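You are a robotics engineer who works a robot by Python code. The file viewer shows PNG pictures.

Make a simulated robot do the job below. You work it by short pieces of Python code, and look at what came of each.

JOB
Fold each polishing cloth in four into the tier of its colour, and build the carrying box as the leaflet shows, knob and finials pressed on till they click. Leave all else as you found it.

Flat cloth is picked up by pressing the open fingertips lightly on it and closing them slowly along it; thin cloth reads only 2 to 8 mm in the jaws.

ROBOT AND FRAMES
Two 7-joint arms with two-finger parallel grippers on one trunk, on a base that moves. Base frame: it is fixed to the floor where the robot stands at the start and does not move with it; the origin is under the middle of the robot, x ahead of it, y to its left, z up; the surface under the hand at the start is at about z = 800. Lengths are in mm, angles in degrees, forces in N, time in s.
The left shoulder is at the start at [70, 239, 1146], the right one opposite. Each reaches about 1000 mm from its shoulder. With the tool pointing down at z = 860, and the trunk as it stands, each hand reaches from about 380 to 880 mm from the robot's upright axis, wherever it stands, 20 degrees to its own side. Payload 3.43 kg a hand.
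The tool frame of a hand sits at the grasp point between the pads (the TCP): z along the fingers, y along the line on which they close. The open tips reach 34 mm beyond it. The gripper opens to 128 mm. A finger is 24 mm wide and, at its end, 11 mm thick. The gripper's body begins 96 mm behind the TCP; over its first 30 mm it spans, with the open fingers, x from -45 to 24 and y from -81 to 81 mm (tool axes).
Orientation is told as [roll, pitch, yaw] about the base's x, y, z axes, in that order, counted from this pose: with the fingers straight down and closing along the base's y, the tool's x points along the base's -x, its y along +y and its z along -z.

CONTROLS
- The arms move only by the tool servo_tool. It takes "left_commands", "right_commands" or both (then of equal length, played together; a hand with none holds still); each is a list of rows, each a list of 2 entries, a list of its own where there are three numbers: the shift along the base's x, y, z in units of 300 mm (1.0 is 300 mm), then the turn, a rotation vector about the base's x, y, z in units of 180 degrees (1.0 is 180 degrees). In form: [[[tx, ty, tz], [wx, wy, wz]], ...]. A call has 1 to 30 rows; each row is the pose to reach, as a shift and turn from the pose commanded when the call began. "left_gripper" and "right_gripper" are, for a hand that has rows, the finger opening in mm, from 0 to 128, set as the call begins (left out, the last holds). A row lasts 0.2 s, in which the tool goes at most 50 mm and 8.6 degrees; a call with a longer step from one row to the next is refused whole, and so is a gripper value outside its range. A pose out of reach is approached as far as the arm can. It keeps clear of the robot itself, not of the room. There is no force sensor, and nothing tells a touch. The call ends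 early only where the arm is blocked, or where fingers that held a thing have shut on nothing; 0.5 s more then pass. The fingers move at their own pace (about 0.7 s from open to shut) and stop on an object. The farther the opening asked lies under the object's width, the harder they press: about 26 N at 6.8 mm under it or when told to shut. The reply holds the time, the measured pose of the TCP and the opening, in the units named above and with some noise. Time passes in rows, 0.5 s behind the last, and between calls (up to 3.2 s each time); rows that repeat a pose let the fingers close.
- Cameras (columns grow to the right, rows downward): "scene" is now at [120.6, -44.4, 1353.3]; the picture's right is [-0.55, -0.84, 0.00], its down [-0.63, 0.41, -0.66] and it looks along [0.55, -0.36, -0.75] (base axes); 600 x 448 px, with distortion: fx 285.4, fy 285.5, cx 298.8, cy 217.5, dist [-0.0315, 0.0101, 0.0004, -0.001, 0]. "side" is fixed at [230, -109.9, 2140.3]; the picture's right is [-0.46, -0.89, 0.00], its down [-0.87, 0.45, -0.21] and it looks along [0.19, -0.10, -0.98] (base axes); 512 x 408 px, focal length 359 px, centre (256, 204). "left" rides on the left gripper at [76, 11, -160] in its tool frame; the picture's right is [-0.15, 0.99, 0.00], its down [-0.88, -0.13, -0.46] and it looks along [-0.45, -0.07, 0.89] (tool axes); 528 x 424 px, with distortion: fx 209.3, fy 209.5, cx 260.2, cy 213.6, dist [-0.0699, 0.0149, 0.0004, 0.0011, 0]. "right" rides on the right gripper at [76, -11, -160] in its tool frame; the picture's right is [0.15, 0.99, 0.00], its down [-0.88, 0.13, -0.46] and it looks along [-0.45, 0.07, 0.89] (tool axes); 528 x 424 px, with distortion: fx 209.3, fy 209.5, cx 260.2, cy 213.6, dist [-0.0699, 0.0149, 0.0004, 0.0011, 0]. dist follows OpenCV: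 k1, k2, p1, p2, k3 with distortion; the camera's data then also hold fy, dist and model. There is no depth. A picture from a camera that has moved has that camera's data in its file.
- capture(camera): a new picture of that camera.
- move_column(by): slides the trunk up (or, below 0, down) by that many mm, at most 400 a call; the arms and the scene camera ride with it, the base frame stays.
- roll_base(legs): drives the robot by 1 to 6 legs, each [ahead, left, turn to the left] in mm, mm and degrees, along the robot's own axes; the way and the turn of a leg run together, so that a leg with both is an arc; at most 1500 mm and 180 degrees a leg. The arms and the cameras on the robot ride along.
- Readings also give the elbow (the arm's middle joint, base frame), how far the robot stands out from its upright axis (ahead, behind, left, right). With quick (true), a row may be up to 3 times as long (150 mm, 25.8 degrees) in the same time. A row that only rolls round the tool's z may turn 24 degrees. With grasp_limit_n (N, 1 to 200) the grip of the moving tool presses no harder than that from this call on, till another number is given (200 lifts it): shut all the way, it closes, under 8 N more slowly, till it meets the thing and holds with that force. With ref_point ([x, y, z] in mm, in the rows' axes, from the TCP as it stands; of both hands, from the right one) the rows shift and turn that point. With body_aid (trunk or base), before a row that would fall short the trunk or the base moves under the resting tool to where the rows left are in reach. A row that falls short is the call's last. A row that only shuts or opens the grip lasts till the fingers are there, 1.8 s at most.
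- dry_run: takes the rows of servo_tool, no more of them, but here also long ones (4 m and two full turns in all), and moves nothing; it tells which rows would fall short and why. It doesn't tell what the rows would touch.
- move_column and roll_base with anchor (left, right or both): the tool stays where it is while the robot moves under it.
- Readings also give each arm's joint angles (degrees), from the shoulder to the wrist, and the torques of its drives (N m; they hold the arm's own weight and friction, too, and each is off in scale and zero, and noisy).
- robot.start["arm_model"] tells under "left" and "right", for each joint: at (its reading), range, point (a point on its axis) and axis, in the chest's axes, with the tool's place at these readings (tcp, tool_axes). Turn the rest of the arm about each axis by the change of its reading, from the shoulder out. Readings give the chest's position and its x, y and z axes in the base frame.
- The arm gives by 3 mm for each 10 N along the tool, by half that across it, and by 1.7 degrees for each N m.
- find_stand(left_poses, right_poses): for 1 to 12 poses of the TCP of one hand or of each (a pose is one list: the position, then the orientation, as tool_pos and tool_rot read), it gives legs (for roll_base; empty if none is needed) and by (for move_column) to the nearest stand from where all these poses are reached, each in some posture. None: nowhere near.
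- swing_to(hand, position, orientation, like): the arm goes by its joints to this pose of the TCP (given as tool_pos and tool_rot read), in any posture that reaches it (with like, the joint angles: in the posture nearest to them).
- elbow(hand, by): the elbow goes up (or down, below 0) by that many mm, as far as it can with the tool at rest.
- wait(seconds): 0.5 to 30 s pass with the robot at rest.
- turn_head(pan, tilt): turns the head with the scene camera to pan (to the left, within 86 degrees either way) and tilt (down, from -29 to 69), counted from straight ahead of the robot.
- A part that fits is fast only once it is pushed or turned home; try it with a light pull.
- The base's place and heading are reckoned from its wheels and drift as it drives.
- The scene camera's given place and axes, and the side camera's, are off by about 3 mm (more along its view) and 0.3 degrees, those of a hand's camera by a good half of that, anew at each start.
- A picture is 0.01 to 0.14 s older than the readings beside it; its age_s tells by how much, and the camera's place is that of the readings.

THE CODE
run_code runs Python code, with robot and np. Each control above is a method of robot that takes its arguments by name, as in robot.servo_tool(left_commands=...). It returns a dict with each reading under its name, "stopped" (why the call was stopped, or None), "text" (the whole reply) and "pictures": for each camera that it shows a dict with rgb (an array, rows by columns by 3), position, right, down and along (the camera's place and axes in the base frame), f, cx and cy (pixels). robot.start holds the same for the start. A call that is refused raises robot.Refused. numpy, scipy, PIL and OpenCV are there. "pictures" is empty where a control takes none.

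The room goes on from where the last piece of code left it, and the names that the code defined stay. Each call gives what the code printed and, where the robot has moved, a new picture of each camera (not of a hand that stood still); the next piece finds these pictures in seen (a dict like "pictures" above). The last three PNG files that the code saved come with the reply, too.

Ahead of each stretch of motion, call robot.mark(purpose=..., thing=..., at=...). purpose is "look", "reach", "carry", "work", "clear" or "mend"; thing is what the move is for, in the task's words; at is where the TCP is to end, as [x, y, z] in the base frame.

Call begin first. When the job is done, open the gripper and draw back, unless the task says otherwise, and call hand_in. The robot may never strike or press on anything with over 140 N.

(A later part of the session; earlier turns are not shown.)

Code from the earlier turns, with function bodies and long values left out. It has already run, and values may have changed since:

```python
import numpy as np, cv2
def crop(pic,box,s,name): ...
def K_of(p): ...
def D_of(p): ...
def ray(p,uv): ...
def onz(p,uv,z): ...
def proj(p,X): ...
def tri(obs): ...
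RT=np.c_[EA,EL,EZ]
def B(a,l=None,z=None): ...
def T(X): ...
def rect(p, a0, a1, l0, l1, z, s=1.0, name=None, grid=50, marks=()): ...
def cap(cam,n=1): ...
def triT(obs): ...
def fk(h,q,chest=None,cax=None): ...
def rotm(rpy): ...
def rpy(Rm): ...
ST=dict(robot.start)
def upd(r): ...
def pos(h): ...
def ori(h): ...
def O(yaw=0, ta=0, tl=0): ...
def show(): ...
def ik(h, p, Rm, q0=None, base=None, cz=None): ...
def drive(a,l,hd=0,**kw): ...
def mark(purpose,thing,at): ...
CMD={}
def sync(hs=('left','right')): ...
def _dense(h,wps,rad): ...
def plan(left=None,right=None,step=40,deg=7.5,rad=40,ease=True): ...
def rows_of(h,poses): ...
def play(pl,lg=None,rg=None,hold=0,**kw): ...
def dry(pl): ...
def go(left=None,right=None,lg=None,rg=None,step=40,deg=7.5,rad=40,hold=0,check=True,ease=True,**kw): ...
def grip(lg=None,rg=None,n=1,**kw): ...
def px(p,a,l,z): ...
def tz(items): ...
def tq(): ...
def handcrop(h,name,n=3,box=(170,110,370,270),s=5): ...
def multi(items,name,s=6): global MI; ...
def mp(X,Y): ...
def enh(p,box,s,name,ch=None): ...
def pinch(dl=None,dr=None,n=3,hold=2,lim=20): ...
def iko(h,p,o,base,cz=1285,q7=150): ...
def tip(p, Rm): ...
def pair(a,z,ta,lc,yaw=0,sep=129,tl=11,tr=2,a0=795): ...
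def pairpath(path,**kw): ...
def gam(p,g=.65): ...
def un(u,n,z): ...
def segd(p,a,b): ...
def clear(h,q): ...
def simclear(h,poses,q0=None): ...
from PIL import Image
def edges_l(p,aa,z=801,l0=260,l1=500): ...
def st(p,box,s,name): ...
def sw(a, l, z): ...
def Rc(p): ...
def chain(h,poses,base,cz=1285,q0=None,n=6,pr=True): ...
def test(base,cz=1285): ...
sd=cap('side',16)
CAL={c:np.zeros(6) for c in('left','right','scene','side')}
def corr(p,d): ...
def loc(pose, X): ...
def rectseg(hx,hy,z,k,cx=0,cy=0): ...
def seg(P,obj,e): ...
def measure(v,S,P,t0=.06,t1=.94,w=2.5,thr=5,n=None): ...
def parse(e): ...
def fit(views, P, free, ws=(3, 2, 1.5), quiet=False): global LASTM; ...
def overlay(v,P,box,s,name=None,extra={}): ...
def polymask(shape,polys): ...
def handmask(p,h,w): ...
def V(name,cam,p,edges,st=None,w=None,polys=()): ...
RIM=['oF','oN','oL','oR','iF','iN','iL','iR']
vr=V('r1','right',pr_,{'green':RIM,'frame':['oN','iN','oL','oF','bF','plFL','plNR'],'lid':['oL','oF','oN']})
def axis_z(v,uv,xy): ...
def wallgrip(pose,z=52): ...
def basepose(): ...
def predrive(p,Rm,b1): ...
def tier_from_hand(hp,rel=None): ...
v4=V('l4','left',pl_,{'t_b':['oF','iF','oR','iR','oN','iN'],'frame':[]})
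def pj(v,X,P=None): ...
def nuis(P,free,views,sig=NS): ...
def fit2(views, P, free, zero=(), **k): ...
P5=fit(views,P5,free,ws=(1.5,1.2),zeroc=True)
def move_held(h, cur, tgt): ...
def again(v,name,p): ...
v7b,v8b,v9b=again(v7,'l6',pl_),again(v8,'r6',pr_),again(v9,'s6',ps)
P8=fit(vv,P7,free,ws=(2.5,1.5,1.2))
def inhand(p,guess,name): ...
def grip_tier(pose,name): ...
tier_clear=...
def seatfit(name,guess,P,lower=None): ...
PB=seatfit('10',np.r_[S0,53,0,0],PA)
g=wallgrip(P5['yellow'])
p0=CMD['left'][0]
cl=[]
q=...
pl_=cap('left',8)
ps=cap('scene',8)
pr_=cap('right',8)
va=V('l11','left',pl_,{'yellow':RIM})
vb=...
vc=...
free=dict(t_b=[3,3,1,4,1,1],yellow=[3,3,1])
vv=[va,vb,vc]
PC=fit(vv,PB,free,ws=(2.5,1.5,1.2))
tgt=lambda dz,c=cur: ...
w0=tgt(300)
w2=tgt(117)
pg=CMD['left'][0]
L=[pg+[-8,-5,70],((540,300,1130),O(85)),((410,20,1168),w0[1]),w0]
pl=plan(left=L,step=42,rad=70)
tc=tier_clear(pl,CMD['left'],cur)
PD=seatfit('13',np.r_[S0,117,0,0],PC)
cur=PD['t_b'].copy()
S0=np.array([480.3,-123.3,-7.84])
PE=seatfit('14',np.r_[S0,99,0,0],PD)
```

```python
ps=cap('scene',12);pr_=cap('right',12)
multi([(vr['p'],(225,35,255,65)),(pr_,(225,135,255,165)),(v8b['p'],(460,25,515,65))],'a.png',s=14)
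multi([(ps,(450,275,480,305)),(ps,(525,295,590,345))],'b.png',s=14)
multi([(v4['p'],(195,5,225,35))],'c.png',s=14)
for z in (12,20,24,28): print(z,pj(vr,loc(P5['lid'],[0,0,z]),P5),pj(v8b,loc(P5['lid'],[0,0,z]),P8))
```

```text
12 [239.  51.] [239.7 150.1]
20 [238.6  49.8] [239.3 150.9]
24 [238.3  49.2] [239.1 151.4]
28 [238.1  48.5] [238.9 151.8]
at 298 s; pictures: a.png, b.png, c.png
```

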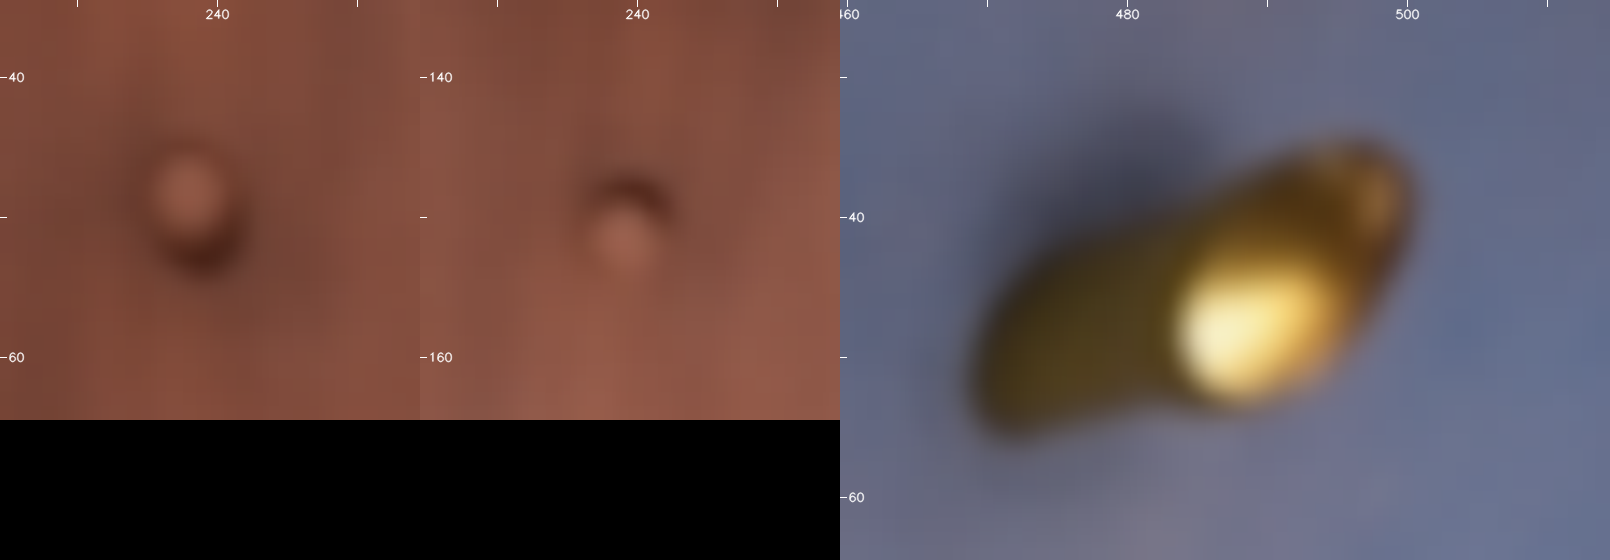

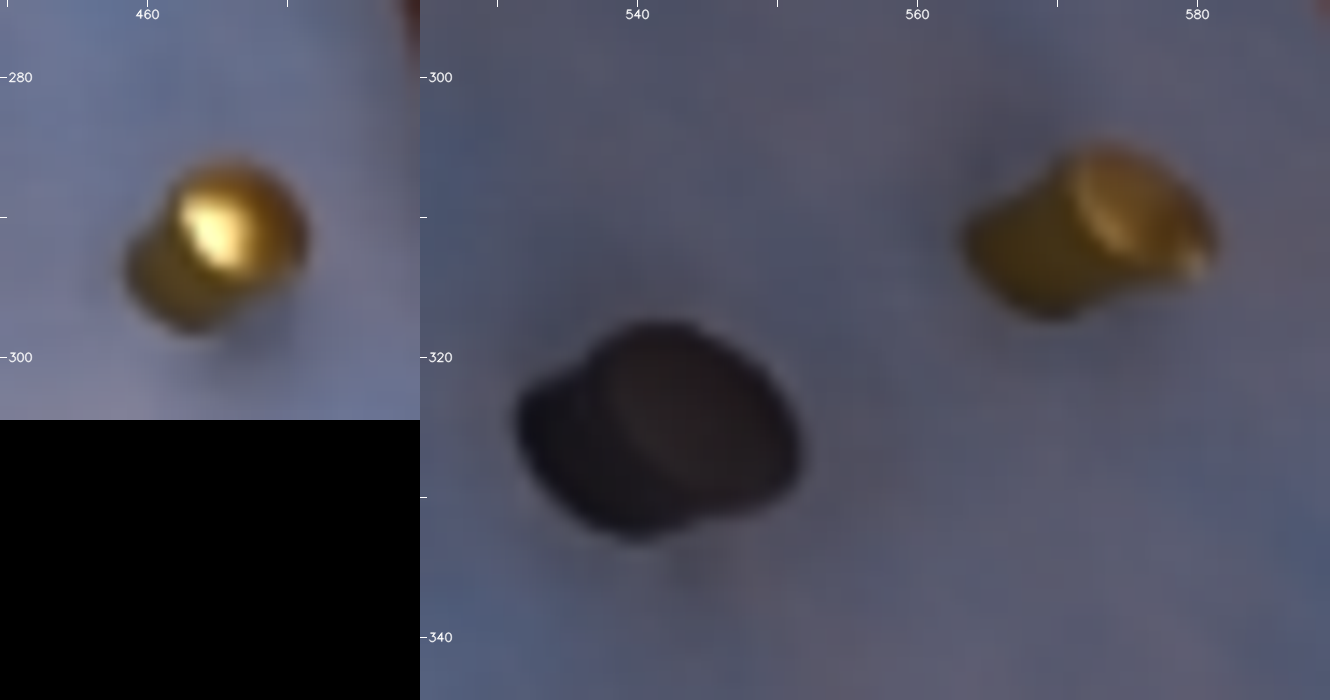

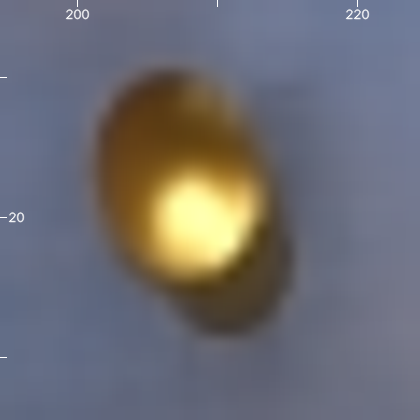

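```python
p0=CMD['left'][0];LID=P5['lid'].copy();RP=O(180+LID[2])
L=[p0+[0,0,65],(370,0,1050),(400,260,1050)]
pr0=CMD['right'][0]
R_=[(pr0+[5,0,-25],O(105)),((765,-134,960),O(150)),((LID[0],LID[1],885),RP)]
pl=plan(left=L,right=R_,step=40,deg=8,rad=45);print(dry(pl))
for h in('left','right'):
    q=np.array(ST[h+'_joint angles']);cl=[]
    for p_,R__ in pl[h]:
        q,e,pts=ik(h,p_,R__,q0=q);cl.append(clear(h,q)[0][0])
    print(h,cl,q.round(),pts[3].round());assert min(cl)>20
mark('reach','lid',(LID[0],LID[1],849))
play(pl,lg=22,rg=24)
pl_=cap('left',8);ps=cap('scene',8);pr_=cap('right',10)
va=V('r15','right',pr_,{'lid':['oF','oL','oR']})
vc=V('s15','scene',ps,{'t_b':['oL','iL','oN','iN','bN','oR','iR','oF','iF'],'frame':['bN','plFL','slN','slL',('prNR',.7,.95),'srN','srL']})
free=dict(t_b=[3,3,1,4,1,1],lid=[3,3,1]);vv=[va,vc];nuis(PE,free,[vc],[1,1,1,.15,.15,.15])
PF=fit(vv,PE,free,ws=(2.5,1.5,1.2))
overlay(va,PF,(100,40,440,280),4,'a.png');overlay(vc,PF,(290,170,490,330),6,'c.png')
for z in (12,28): print(z,pj(va,loc(PF['lid'],[0,0,z]),PF))
```

```text
every row is in reach
left [68, 76, 74, 68, 62, 61, 62, 65, 75, 94, 120, 150, 184, 219, 230] [ 113.   45. -118.  141.  -88.   71.   -6.] [ 376.  580. 1396.]
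right [175, 168, 161, 153, 146, 138, 130, 123, 115, 108, 100, 92, 85, 76, 73] [ 80.  17. -98.  48. -90.  75.  32.] [ 482. -278. 1206.]
left at [ 399.8  260.7 1049.3] err [-0.2  0.7 -0.7] [-0.1  0.1  0.2] w 21.8 elb [ 372.8  579.7 1398. ]
right at [ 775.9 -133.4  885.3] err [-0.4  0.5  0.3] [ 0.  -0.2 -0.2] w 25.0 elb [ 478.3 -284.1 1208. ]
t_b [480.68, -123.68, -7.82, 97.9, 0.04, 0.09] +- [0.64, 0.49, 0.16, 0.96, 0.3, 0.19]
lid [776.22, -132.63, 0.37] +- [0.14, 0.13, 0.1]
r15 lid.oF:-0.1(30) lid.oL:+0.3(30) lid.oR:-0.3(25)
s15 t_b.oL:-0.0(16) t_b.iL:-0.1(15) t_b.oN:-0.1(23) t_b.iN:-0.0(22) t_b.bN:+0.1(22) t_b.oR:-0.1(17) t_b.iR:+0.1(16) t_b.oF:-0.1(19) t_b.iF:+0.0(18) frame.bN:-0.1(19) frame.plFL:-0.1(12) frame.slN:+0.1(3) frame.slL:+0.2(3) frame.prNR:+0.0(3) frame.srN:-0.0(3) frame.srL:-0.1(3)
12 [258.4 181.1]
28 [258.3 185.7]
at 303 s; pictures: scene, right, left, side, a.png, c.png
```

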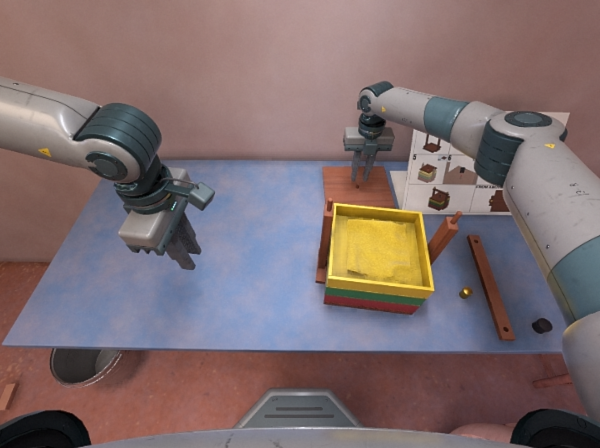

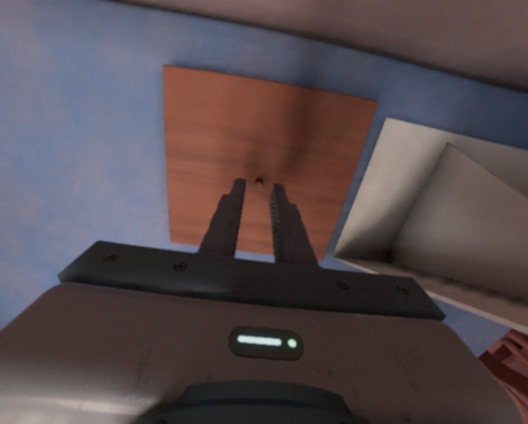

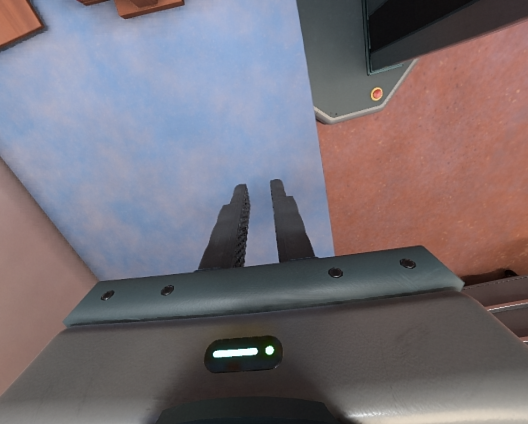

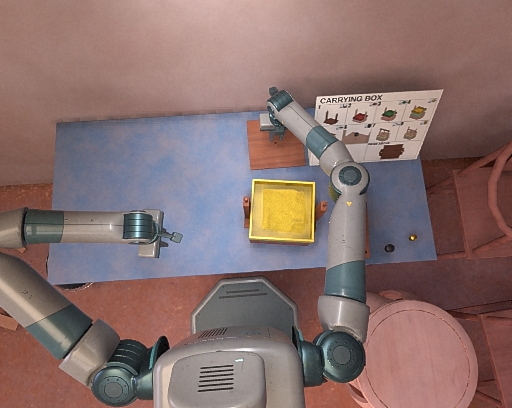

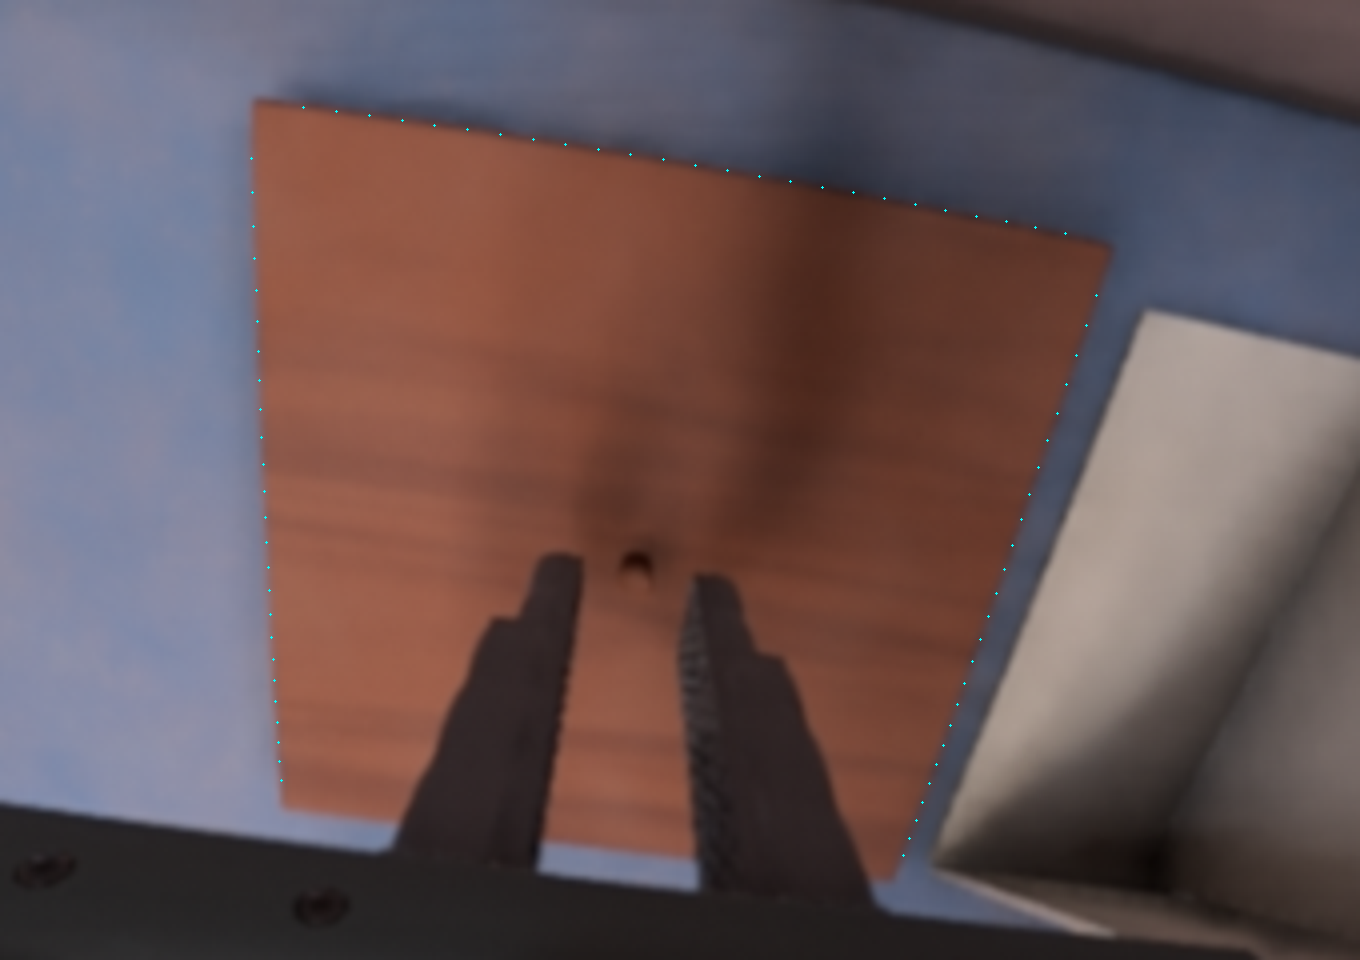

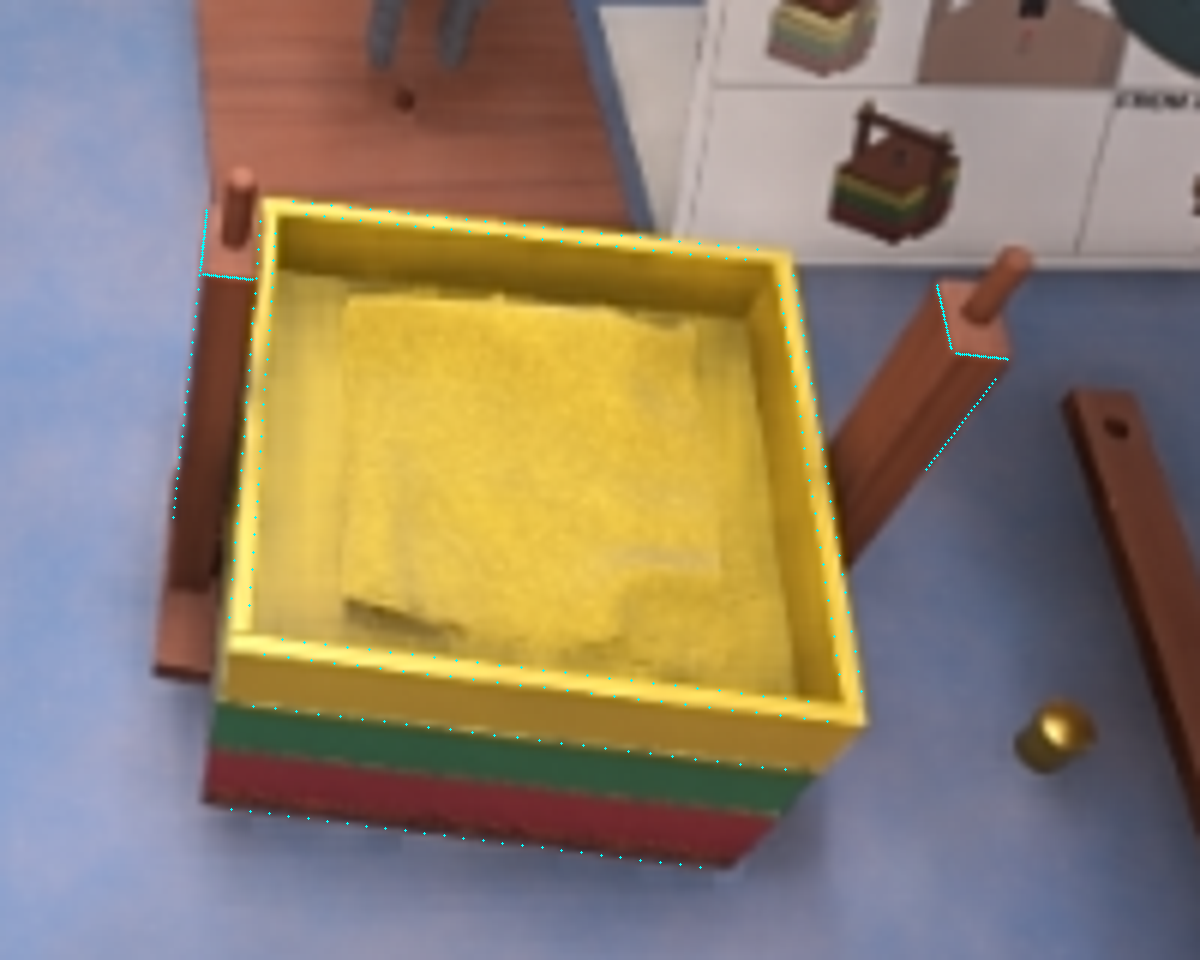

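```python
RP=O(180.3)
go(right=[((776.5,-133.6,848),RP)],step=12)
grip(rg=0,n=1)
pr_=cap('right',10);VL0=V('r16','right',pr_,{'lid':['oF','oL','oR']})
PG=fit([VL0],PF,dict(lid=[3,3,1],ldim=[0,0,2,0]),ws=(2.5,1.5,1.2));HL0=(pos('right').copy(),ori('right').copy())
cur=np.r_[PG['lid'],0,0,0];cur[:2]+=(CMD['right'][0]-pos('right'))[:2];LCUR=cur.copy();LCMD=CMD['right']
mark('carry','lid onto the yellow tier',(480.4,-123.5,991))
go(right=[CMD['right'][0]+[0,0,50]],step=16)
pr_=cap('right',10);VL1=V('r17','right',pr_,{'lid':['oF','oL','oR']})
PH={k:x.copy() for k,x in PG.items()};PH['lid']=np.r_[PG['lid'],50,0,0]
PH=fit([VL1],PH,dict(lid=[1,1,3,3,3,3]),ws=(2.5,1.5,1.2));overlay(VL1,PH,(100,20,440,280),3,'a.png');tq()
```

```text
right at [ 776.4 -133.2  848.5] err [-0.1  0.4  0.5] [ 0.   0.  -0.2] w 25.0 elb [ 477.3 -269.3 1186. ]
right at [ 776.5 -133.1  848.3] err [0.  0.5 0.3] [-0.   0.1 -0.2] w 9.5 elb [ 477.8 -268.  1186. ]
lid [775.79, -131.51, 0.31] +- [0.14, 0.1, 0.09]
ldim [102.66, 107.33, 12.73, 6.0] +- [0.0, 0.0, 0.18, 0.0]
r16 lid.oF:+0.0(30) lid.oL:+0.0(27) lid.oR:+0.0(27)
right at [ 777.1 -133.   898.2] err [0.6 0.6 0.2] [-0.   0.1 -0.2] w 9.5 elb [ 479.7 -284.6 1215. ]
lid [776.35, -130.04, 0.32, 49.41, -1.65, 0.03] +- [0.12, 0.69, 0.1, 0.2, 0.84, 0.22]
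r17 lid.oF:+0.0(29) lid.oL:+0.0(28) lid.oR:+0.0(26)
tq L [20.3, -4.83, 7.23, -0.23, 0.02, -0.04, -0.14] R [27.78, -0.18, 7.6, -0.89, 0.0, 0.0, 0.04]
at 306 s; pictures: scene, right, side, a.png
```

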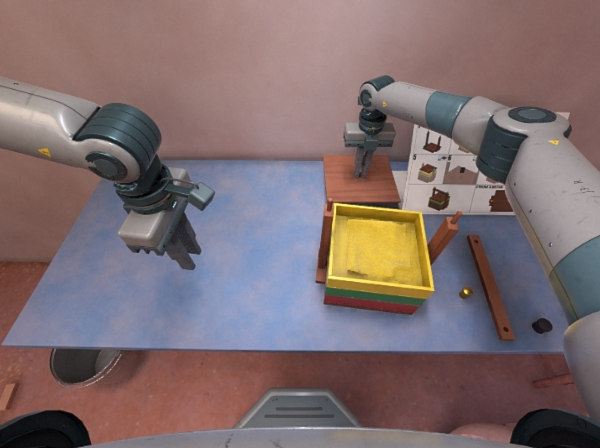

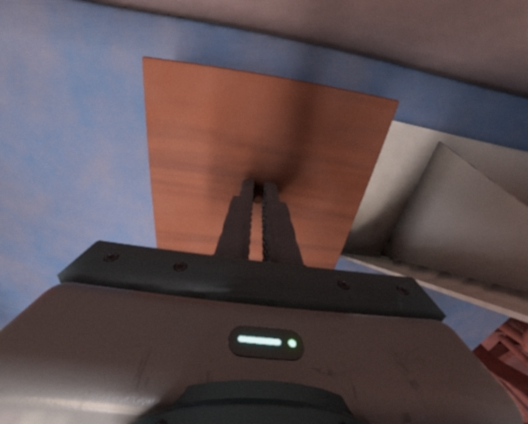

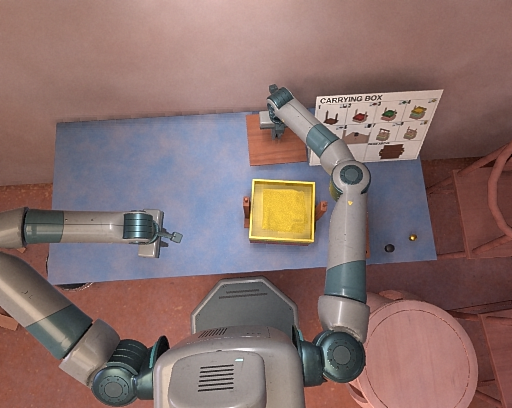

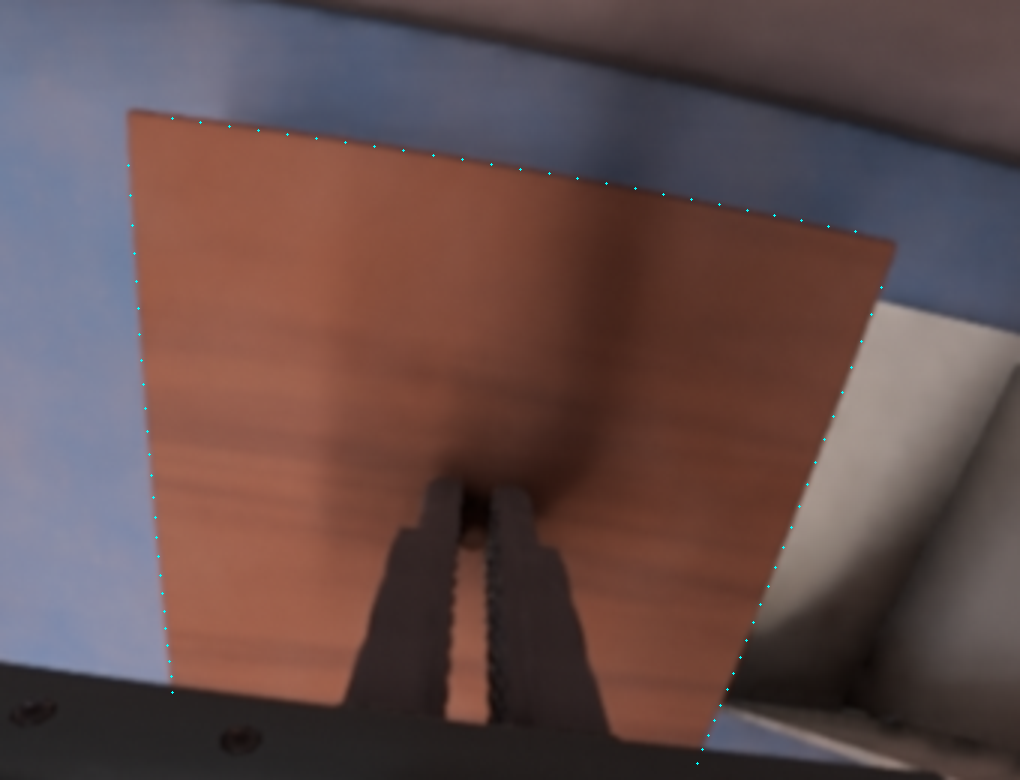

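```python
S0=np.array([480.4,-123.5,-7.82])
def lidpose(back,dz):
    c=loc(S0,[back,0,0]);t=np.r_[c[:2],S0[2],dz,0,0]
    return (np.array([c[0]+.4,c[1],848.3+dz]),O(180.3+S0[2]-0.31))
w0=lidpose(225,162);w1=lidpose(135,162)
L=[((760,-138,975),O(177)),w0,w1]
pl=plan(right=L,step=26,deg=4,rad=40);print(dry(pl));simclear('right',pl['right'])
play(pl)
ps=cap('scene',10);pr_=cap('right',10)
PI={k:x.copy() for k,x in PH.items()};PI['lid']=np.r_[loc(S0,[135,0,0])[:2],S0[2],162,0,0];PI['t_b']=np.r_[S0,98.5,0,0]
va=V('r18','right',pr_,{'lid':['oF','oL','oR']})
vc=V('s18','scene',ps,{'lid':['oL','oN','bN',('oF',.6,.95),'oR'],'t_b':['oL','iL','oN','iN','bN',('oR',.05,.4),('iR',.05,.4)],'frame':['bN','plFL','slN','slL']})
overlay(va,PI,(100,20,440,280),3,'a.png');overlay(vc,PI,(290,130,490,330),6,'c.png')
```

```text
every row is in reach
0 [ 773.5 -134.4  911.8] [ 82.  19. -97.  52. -90.  77.  34.] 0.0 ((89, 'upper'), array([ 481.3, -287.8, 1220.9]))
3 [ 746.2 -141.9  982. ] [ 88.  25. -97.  66. -89.  82.  44.] 0.0 ((142, 'upper'), array([ 471. , -333. , 1263.5]))
6 [ 677.  -150.4 1010.3] [ 91.  34. -97.  86. -89.  84.  59.] 0.0 ((156, 'body'), array([ 443.6, -392.1, 1283.6]))
9 [ 614.5 -141.9 1010.3] [ 91.  38. -97. 100. -90.  83.  69.] 0.0 ((100, 'body'), array([ 426.3, -419.9, 1285.9]))
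right at [ 614.2 -140.8 1010.3] err [-0.4  1.   0. ] [-0.  -0.1  0. ] w 9.5 elb [ 424.2 -421.7 1290. ]
at 309 s; pictures: scene, right, side, a.png, c.png
```

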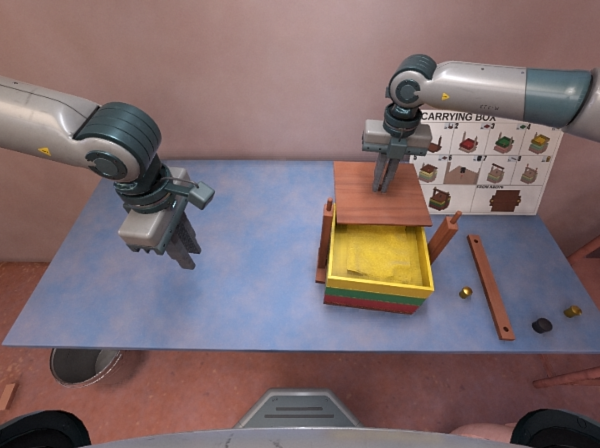

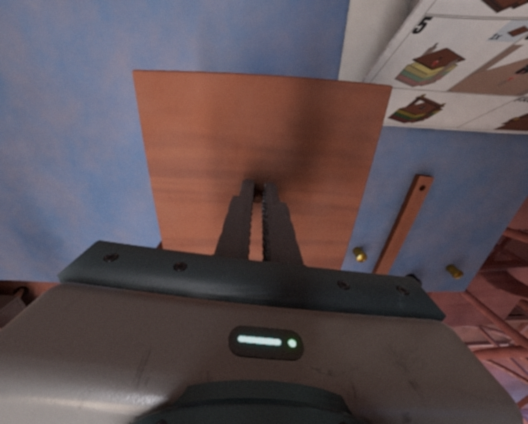

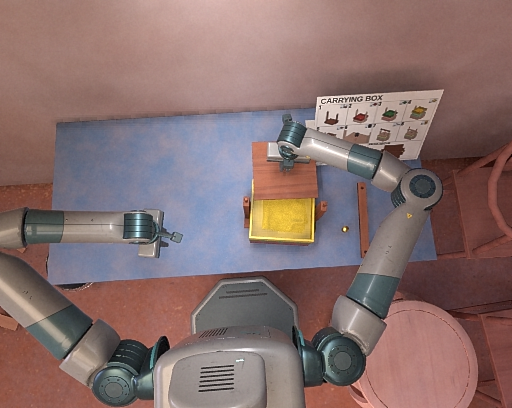

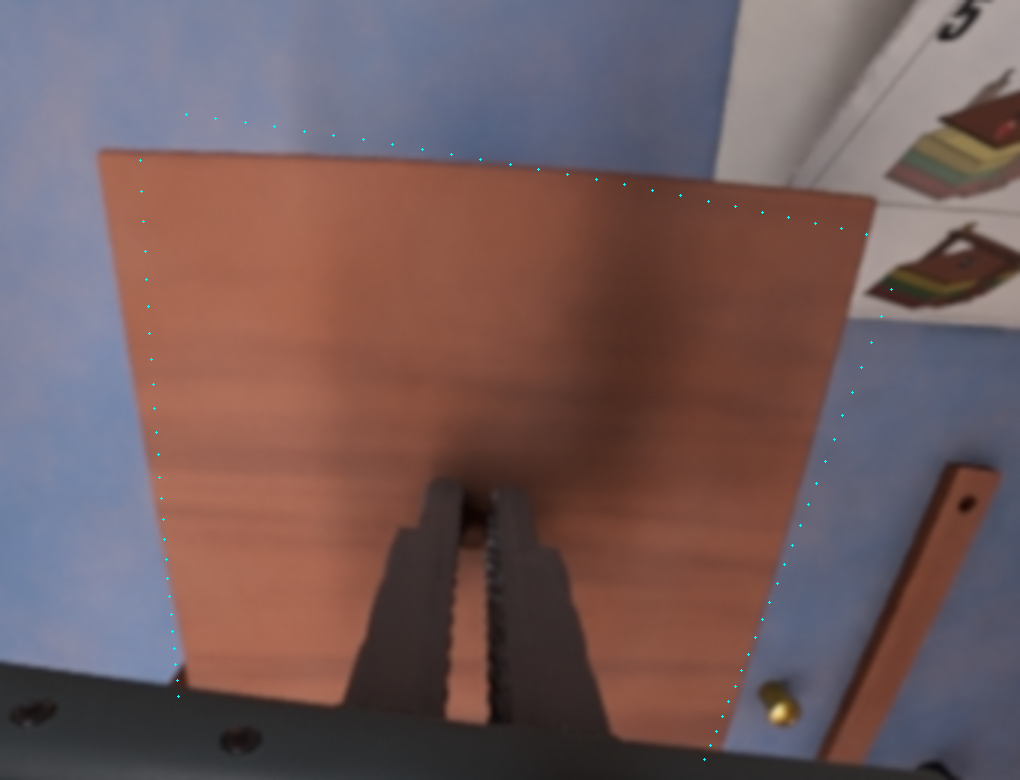

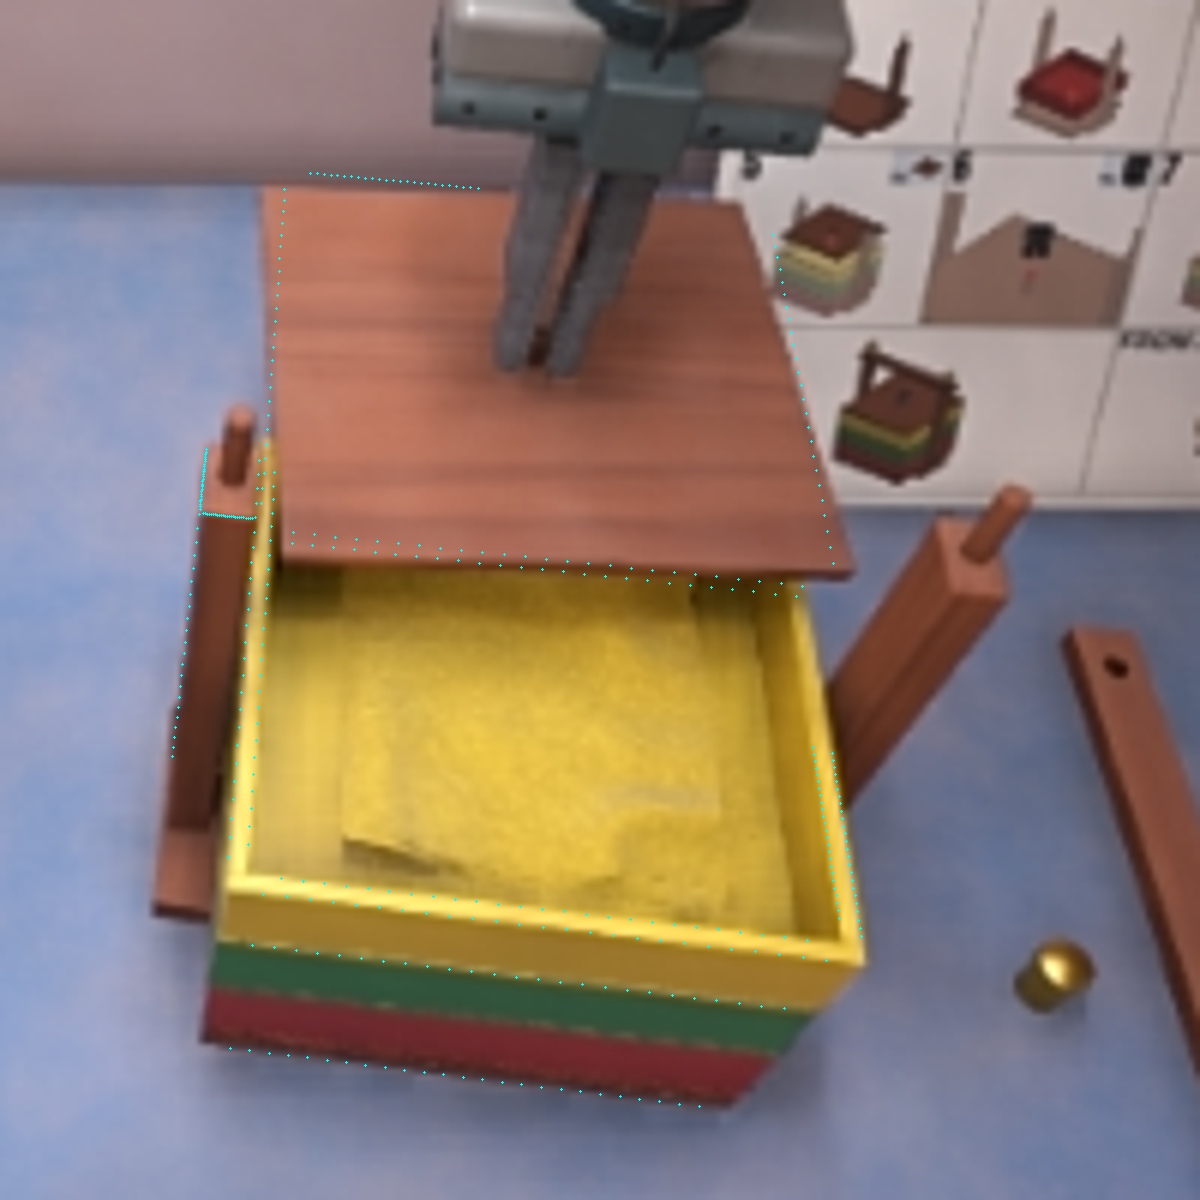

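```python
PI['lid'][2]=-2.5
free=dict(lid=[3,3,3,3,1.5,1.5]);nuis(PI,free,[vc],[1,1,1,.15,.15,.15]);nuis(PI,free,[va])
PI=fit([va,vc],PI,free,ws=(4,3,2,1.2));print(loc(S0,[135,0,0]))
sd2=cap('side',16)
box=(295,80,455,180);A=np.array(Image.fromarray(sd['rgb']).crop(box).resize((960,600),Image.BICUBIC));B_=np.array(Image.fromarray(sd2['rgb']).crop(box).resize((960,600),Image.BICUBIC))
Image.fromarray(np.vstack([A,B_])).save('a.png')
g1=cv2.cvtColor(sd['rgb'],cv2.COLOR_RGB2GRAY).astype(np.float32);g2=cv2.cvtColor(sd2['rgb'],cv2.COLOR_RGB2GRAY).astype(np.float32)
for nm,(x0,y0,x1,y1) in dict(leafTL=(312,90,380,112),leafTR=(395,86,448,135),finial=(335,218,356,240)).items():
    print(nm,cv2.phaseCorrelate(g1[y0:y1,x0:x1],g2[y0:y1,x0:x1],cv2.createHanningWindow((x1-x0,y1-y0),cv2.CV_32F)))
pc=corr(ps,CAL['scene']);print(px(pc,(403,213),800) if 0 else '')
for uv in[(402.5,213.5),(416.5,110)]:print(T(np.array(pc['position'])),RT.T@ray(pc,uv)[0] if 0 else '')
```

```text
lid [613.06, -139.17, -2.43, 161.91, -0.87, -0.02] +- [0.53, 0.37, 0.13, 0.52, 0.3, 0.17]
r18 lid.oF:-0.0(30) lid.oL:+0.0(26) lid.oR:-0.0(28)
s18 lid.oL:+0.2(13) lid.oN:+0.0(21) lid.bN:+0.0(16) lid.oF:+0.1(7) lid.oR:-0.2(14) t_b.oL:-0.1(16) t_b.iL:-0.1(15) t_b.oN:-0.0(23) t_b.iN:-0.1(22) t_b.bN:+0.1(22) t_b.oR:-0.1(7) t_b.iR:+0.1(6) frame.bN:-0.0(19) frame.plFL:+0.0(12) frame.slN:+0.0(3) frame.slL:+0.1(3)
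[ 614.1 -141.9  800. ]
leafTL ((0.7131660095569501, 0.2248343549207057), 0.9267723176766325)
leafTR ((0.46230193549197196, 0.011212248363111854), 0.9482832297572383)
finial ((0.027927904560204553, 0.06464217640988679), 1.0467166006565094)

[ 134.    57.9 1488.4] 
[ 134.    57.9 1488.4] 
at 309 s; pictures: a.png
```

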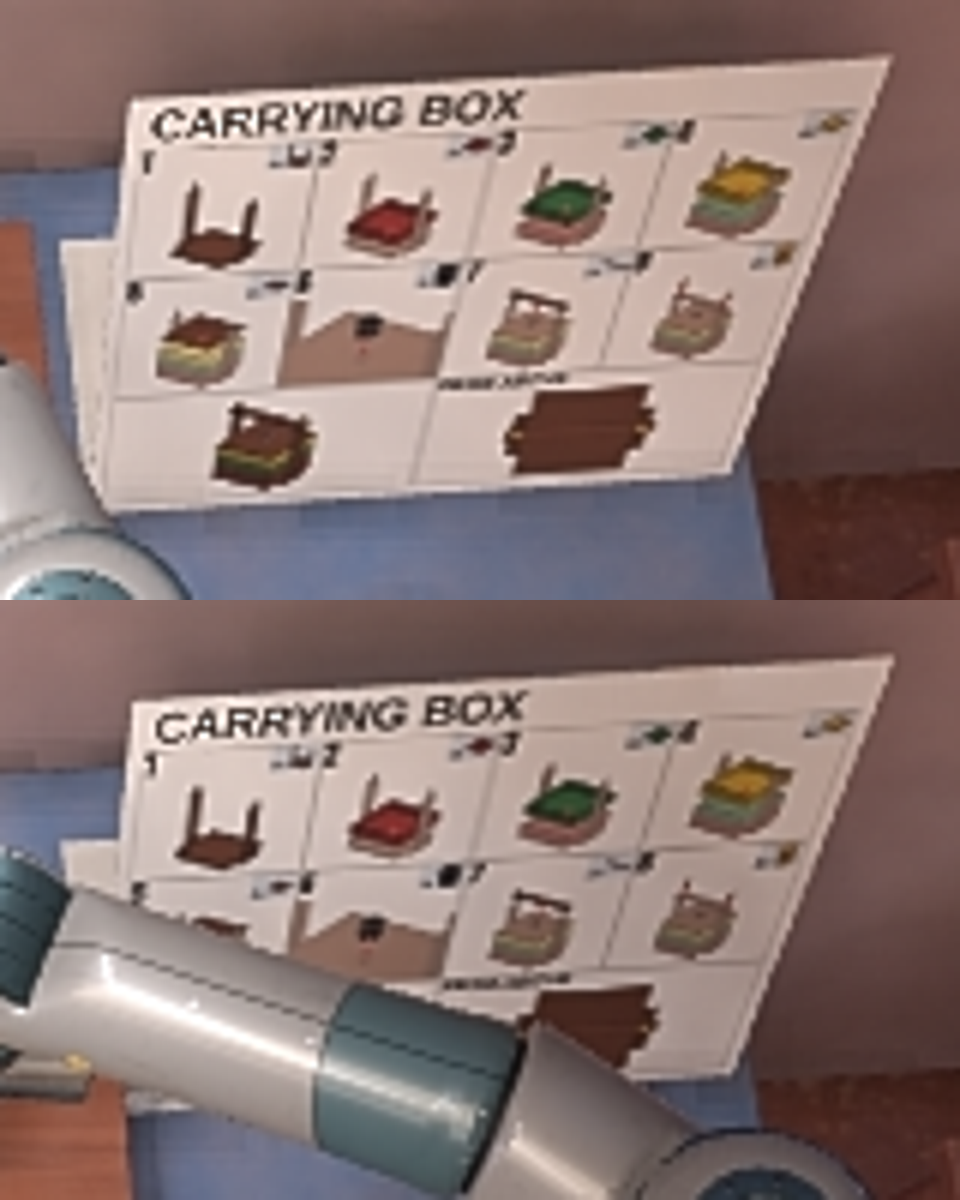

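```python
YL=180.3+S0[2]-0.31+(S0[2]-PI['lid'][2]);print(YL)
def lidpose(back,dz,dl=-0.6):
    c=loc(S0,[back,dl,0]);return (np.array([c[0]+.8,c[1],848.3+dz]),O(YL))
mark('carry','lid onto the yellow tier',lidpose(0,142)[0])
go(right=[lidpose(133,162)],deg=2.5)
pr_=cap('right',6);PJ={k:x.copy() for k,x in PI.items()};PJ['lid'][:3]=np.r_[loc(S0,[133,0,0])[:2],S0[2]]
PJ=fit([V('r19','right',pr_,{'lid':['oF','oL','oR']})],PJ,dict(lid=[3,3,3,3,0,0]),ws=(4,2,1.2))
assert abs(PJ['lid'][2]-S0[2])<.7
go(right=[lidpose(60,161),lidpose(0,156)],step=20)
def lidfit(name,guess,P):
    ps=cap('scene',10);pr_=cap('right',10)
    P={k:x.copy() for k,x in P.items()};P['lid']=np.array(guess,float)
    va=V('r'+name,'right',pr_,{'lid':['oF','oL','oR']})
    vc=V('s'+name,'scene',ps,{'lid':['oL','oN',('oF',.75,.95),('oR',.05,.6)],'t_b':['bN','vNL','vNR'],'frame':['bN','plFL','slN','slL']})
    free=dict(lid=[3,3,3,3,1.5,1.5]);nuis(P,free,[vc],[1,1,1,.15,.15,.15]);nuis(P,free,[va])
    P=fit([va,vc],P,free,ws=(3,2,1.2))
    overlay(va,P,(40,20,500,280),2.5,'a.png');overlay(vc,P,(290,170,490,330),6,'c.png');return P,va,vc
PJ,va,vc=lidfit('20',np.r_[S0,156,0,0],PJ)
```

```text
166.77977436704512
right at [ 612.2 -140.7 1010.4] err [-0.6  1.5  0.1] [0.  0.1 0.1] w 9.5 elb [ 424.2 -421.7 1289. ]
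lid [612.58, -138.27, -7.67, 161.9, -0.87, -0.02] +- [0.1, 0.1, 0.07, 0.17, 0.0, 0.0]
r19 lid.oF:+0.0(30) lid.oL:-0.0(26) lid.oR:-0.0(28)
right at [ 480.8 -123.4 1004.4] err [-0.3  0.7  0.1] [0.  0.1 0.1] w 9.5 elb [ 403.1 -450.6 1286. ]
lid [479.37, -123.35, -7.53, 156.25, 0.04, 0.22] +- [0.44, 0.35, 0.14, 0.54, 0.36, 0.19]
r20 lid.oF:-0.1(30) lid.oL:+0.0(25) lid.oR:+0.0(29)
s20 lid.oL:-0.1(15) lid.oN:+0.0(24) lid.oF:-0.0(4) lid.oR:-0.1(11) t_b.bN:+0.1(22) t_b.vNL:+1.0(3) t_b.vNR:+0.0(3) frame.bN:-0.1(19) frame.plFL:-0.2(11) frame.slN:-0.0(3) frame.slL:-0.0(3)
at 312 s; pictures: scene, right, side, a.png, c.png
```

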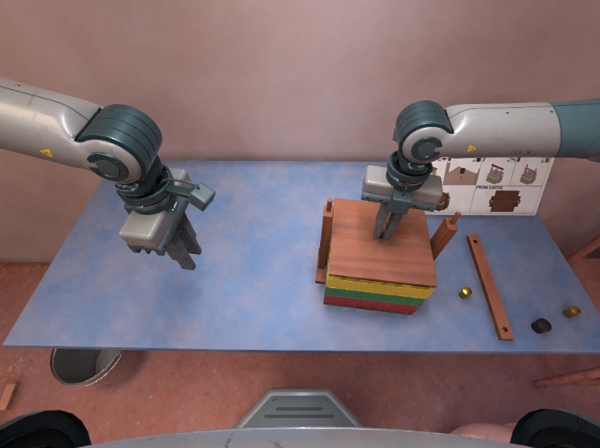

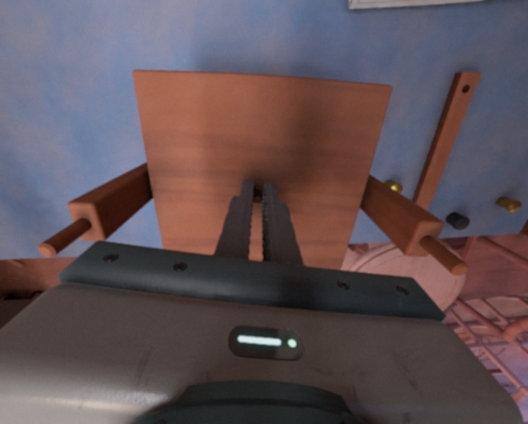

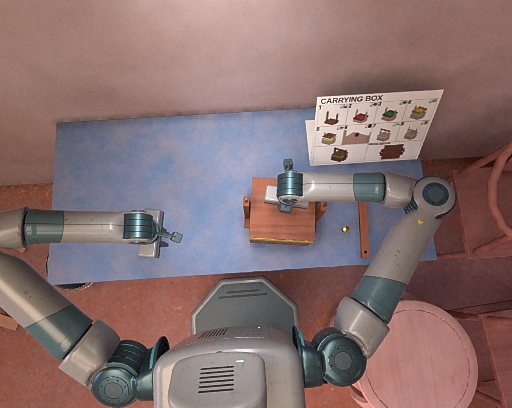

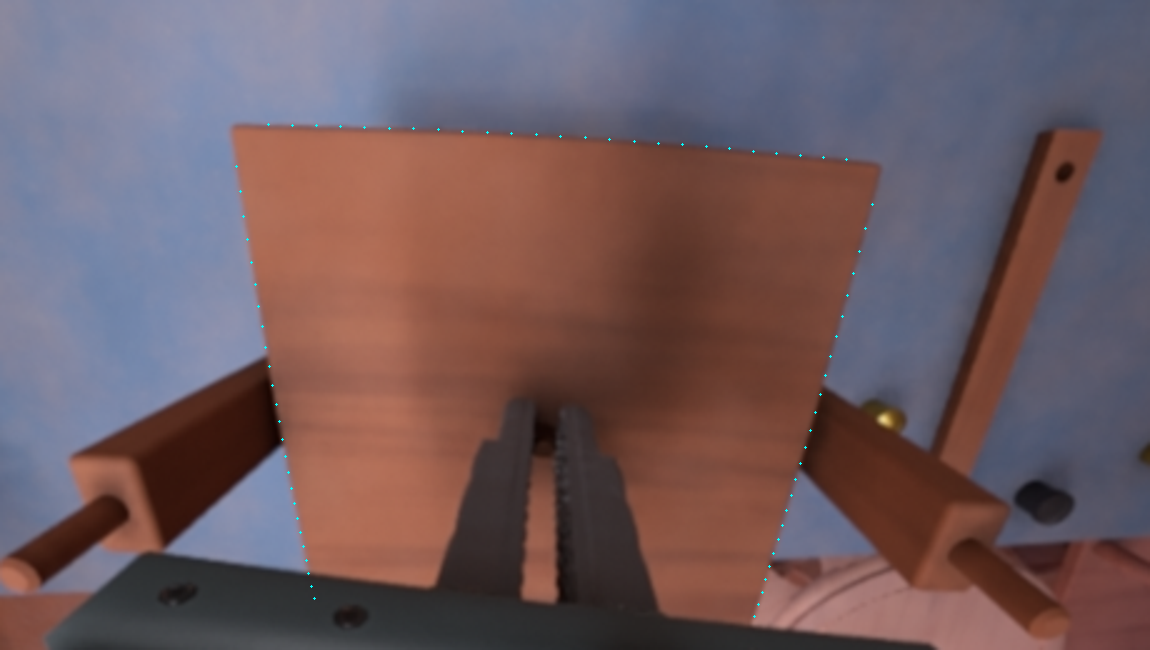

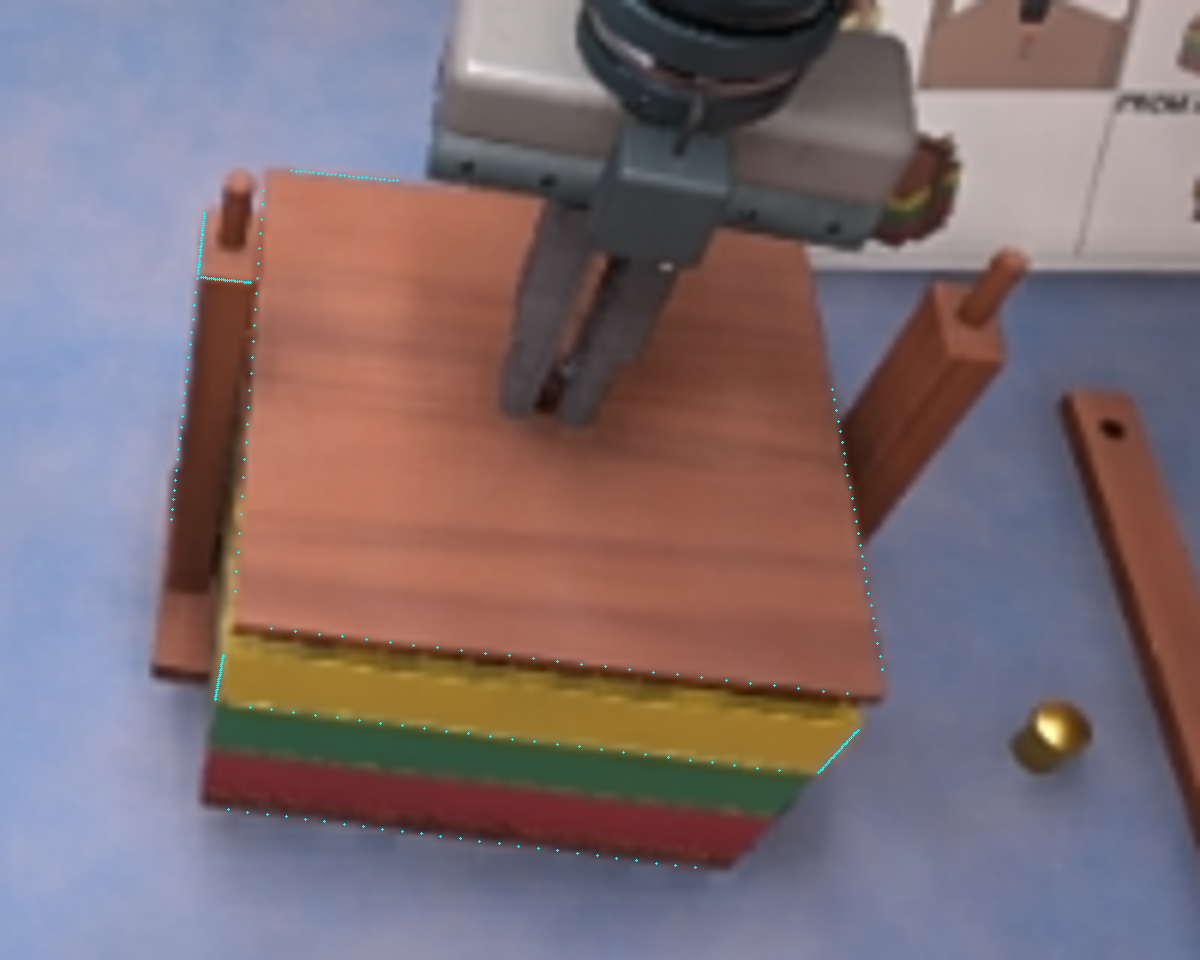

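```python
va['edges']['frame']=[('plFL',.72,.97),('plNR',.72,.97),('prFR',.8,.97),('prNL',.72,.97),'slF','slR','srF','srL',('slL',.6,.95),('srR',.6,.95)]
free=dict(lid=[3,3,3,1,.5,.5]);nuis(PJ,free,[vc],[1,1,1,.15,.15,.15]);nuis(PJ,free,[va],[2,2,2,.25,.25,.25])
PK=fit([va,vc],PJ,free,ws=(3,2,1.2));print(PK['n_r20'],pos('right'))
overlay(va,PK,(20,60,500,290),3,'a.png');VD=va
```

```text
lid [480.2, -123.07, -7.49, 154.96, 0.34, 0.23] +- [0.17, 0.22, 0.1, 0.19, 0.25, 0.17]
r20 lid.oF:-0.1(30) lid.oL:+0.0(25) lid.oR:+0.1(29) frame.plFL:+0.2(7) frame.plNR:-0.3(7) frame.prFR:-0.0(4) frame.prNL:-0.1(7) frame.slF:+0.0(5) frame.slR:-0.4(7) frame.srF:-0.0(4) frame.srL:+0.1(8) frame.slL:+1.2(3) frame.srR:-0.8(3)
s20 lid.oL:-0.2(15) lid.oN:+0.1(24) lid.oF:+0.0(4) lid.oR:-0.4(11) t_b.bN:+0.1(22) t_b.vNL:+1.1(3) t_b.vNR:+0.2(3) frame.bN:-0.1(19) frame.plFL:-0.1(11) frame.slN:-0.0(3) frame.slL:+0.1(3)
[ 1.3 -0.8  1.3 -0.2  0.  -0.1] [ 480.8 -123.4 1004.4]
at 312 s; pictures: a.png
```

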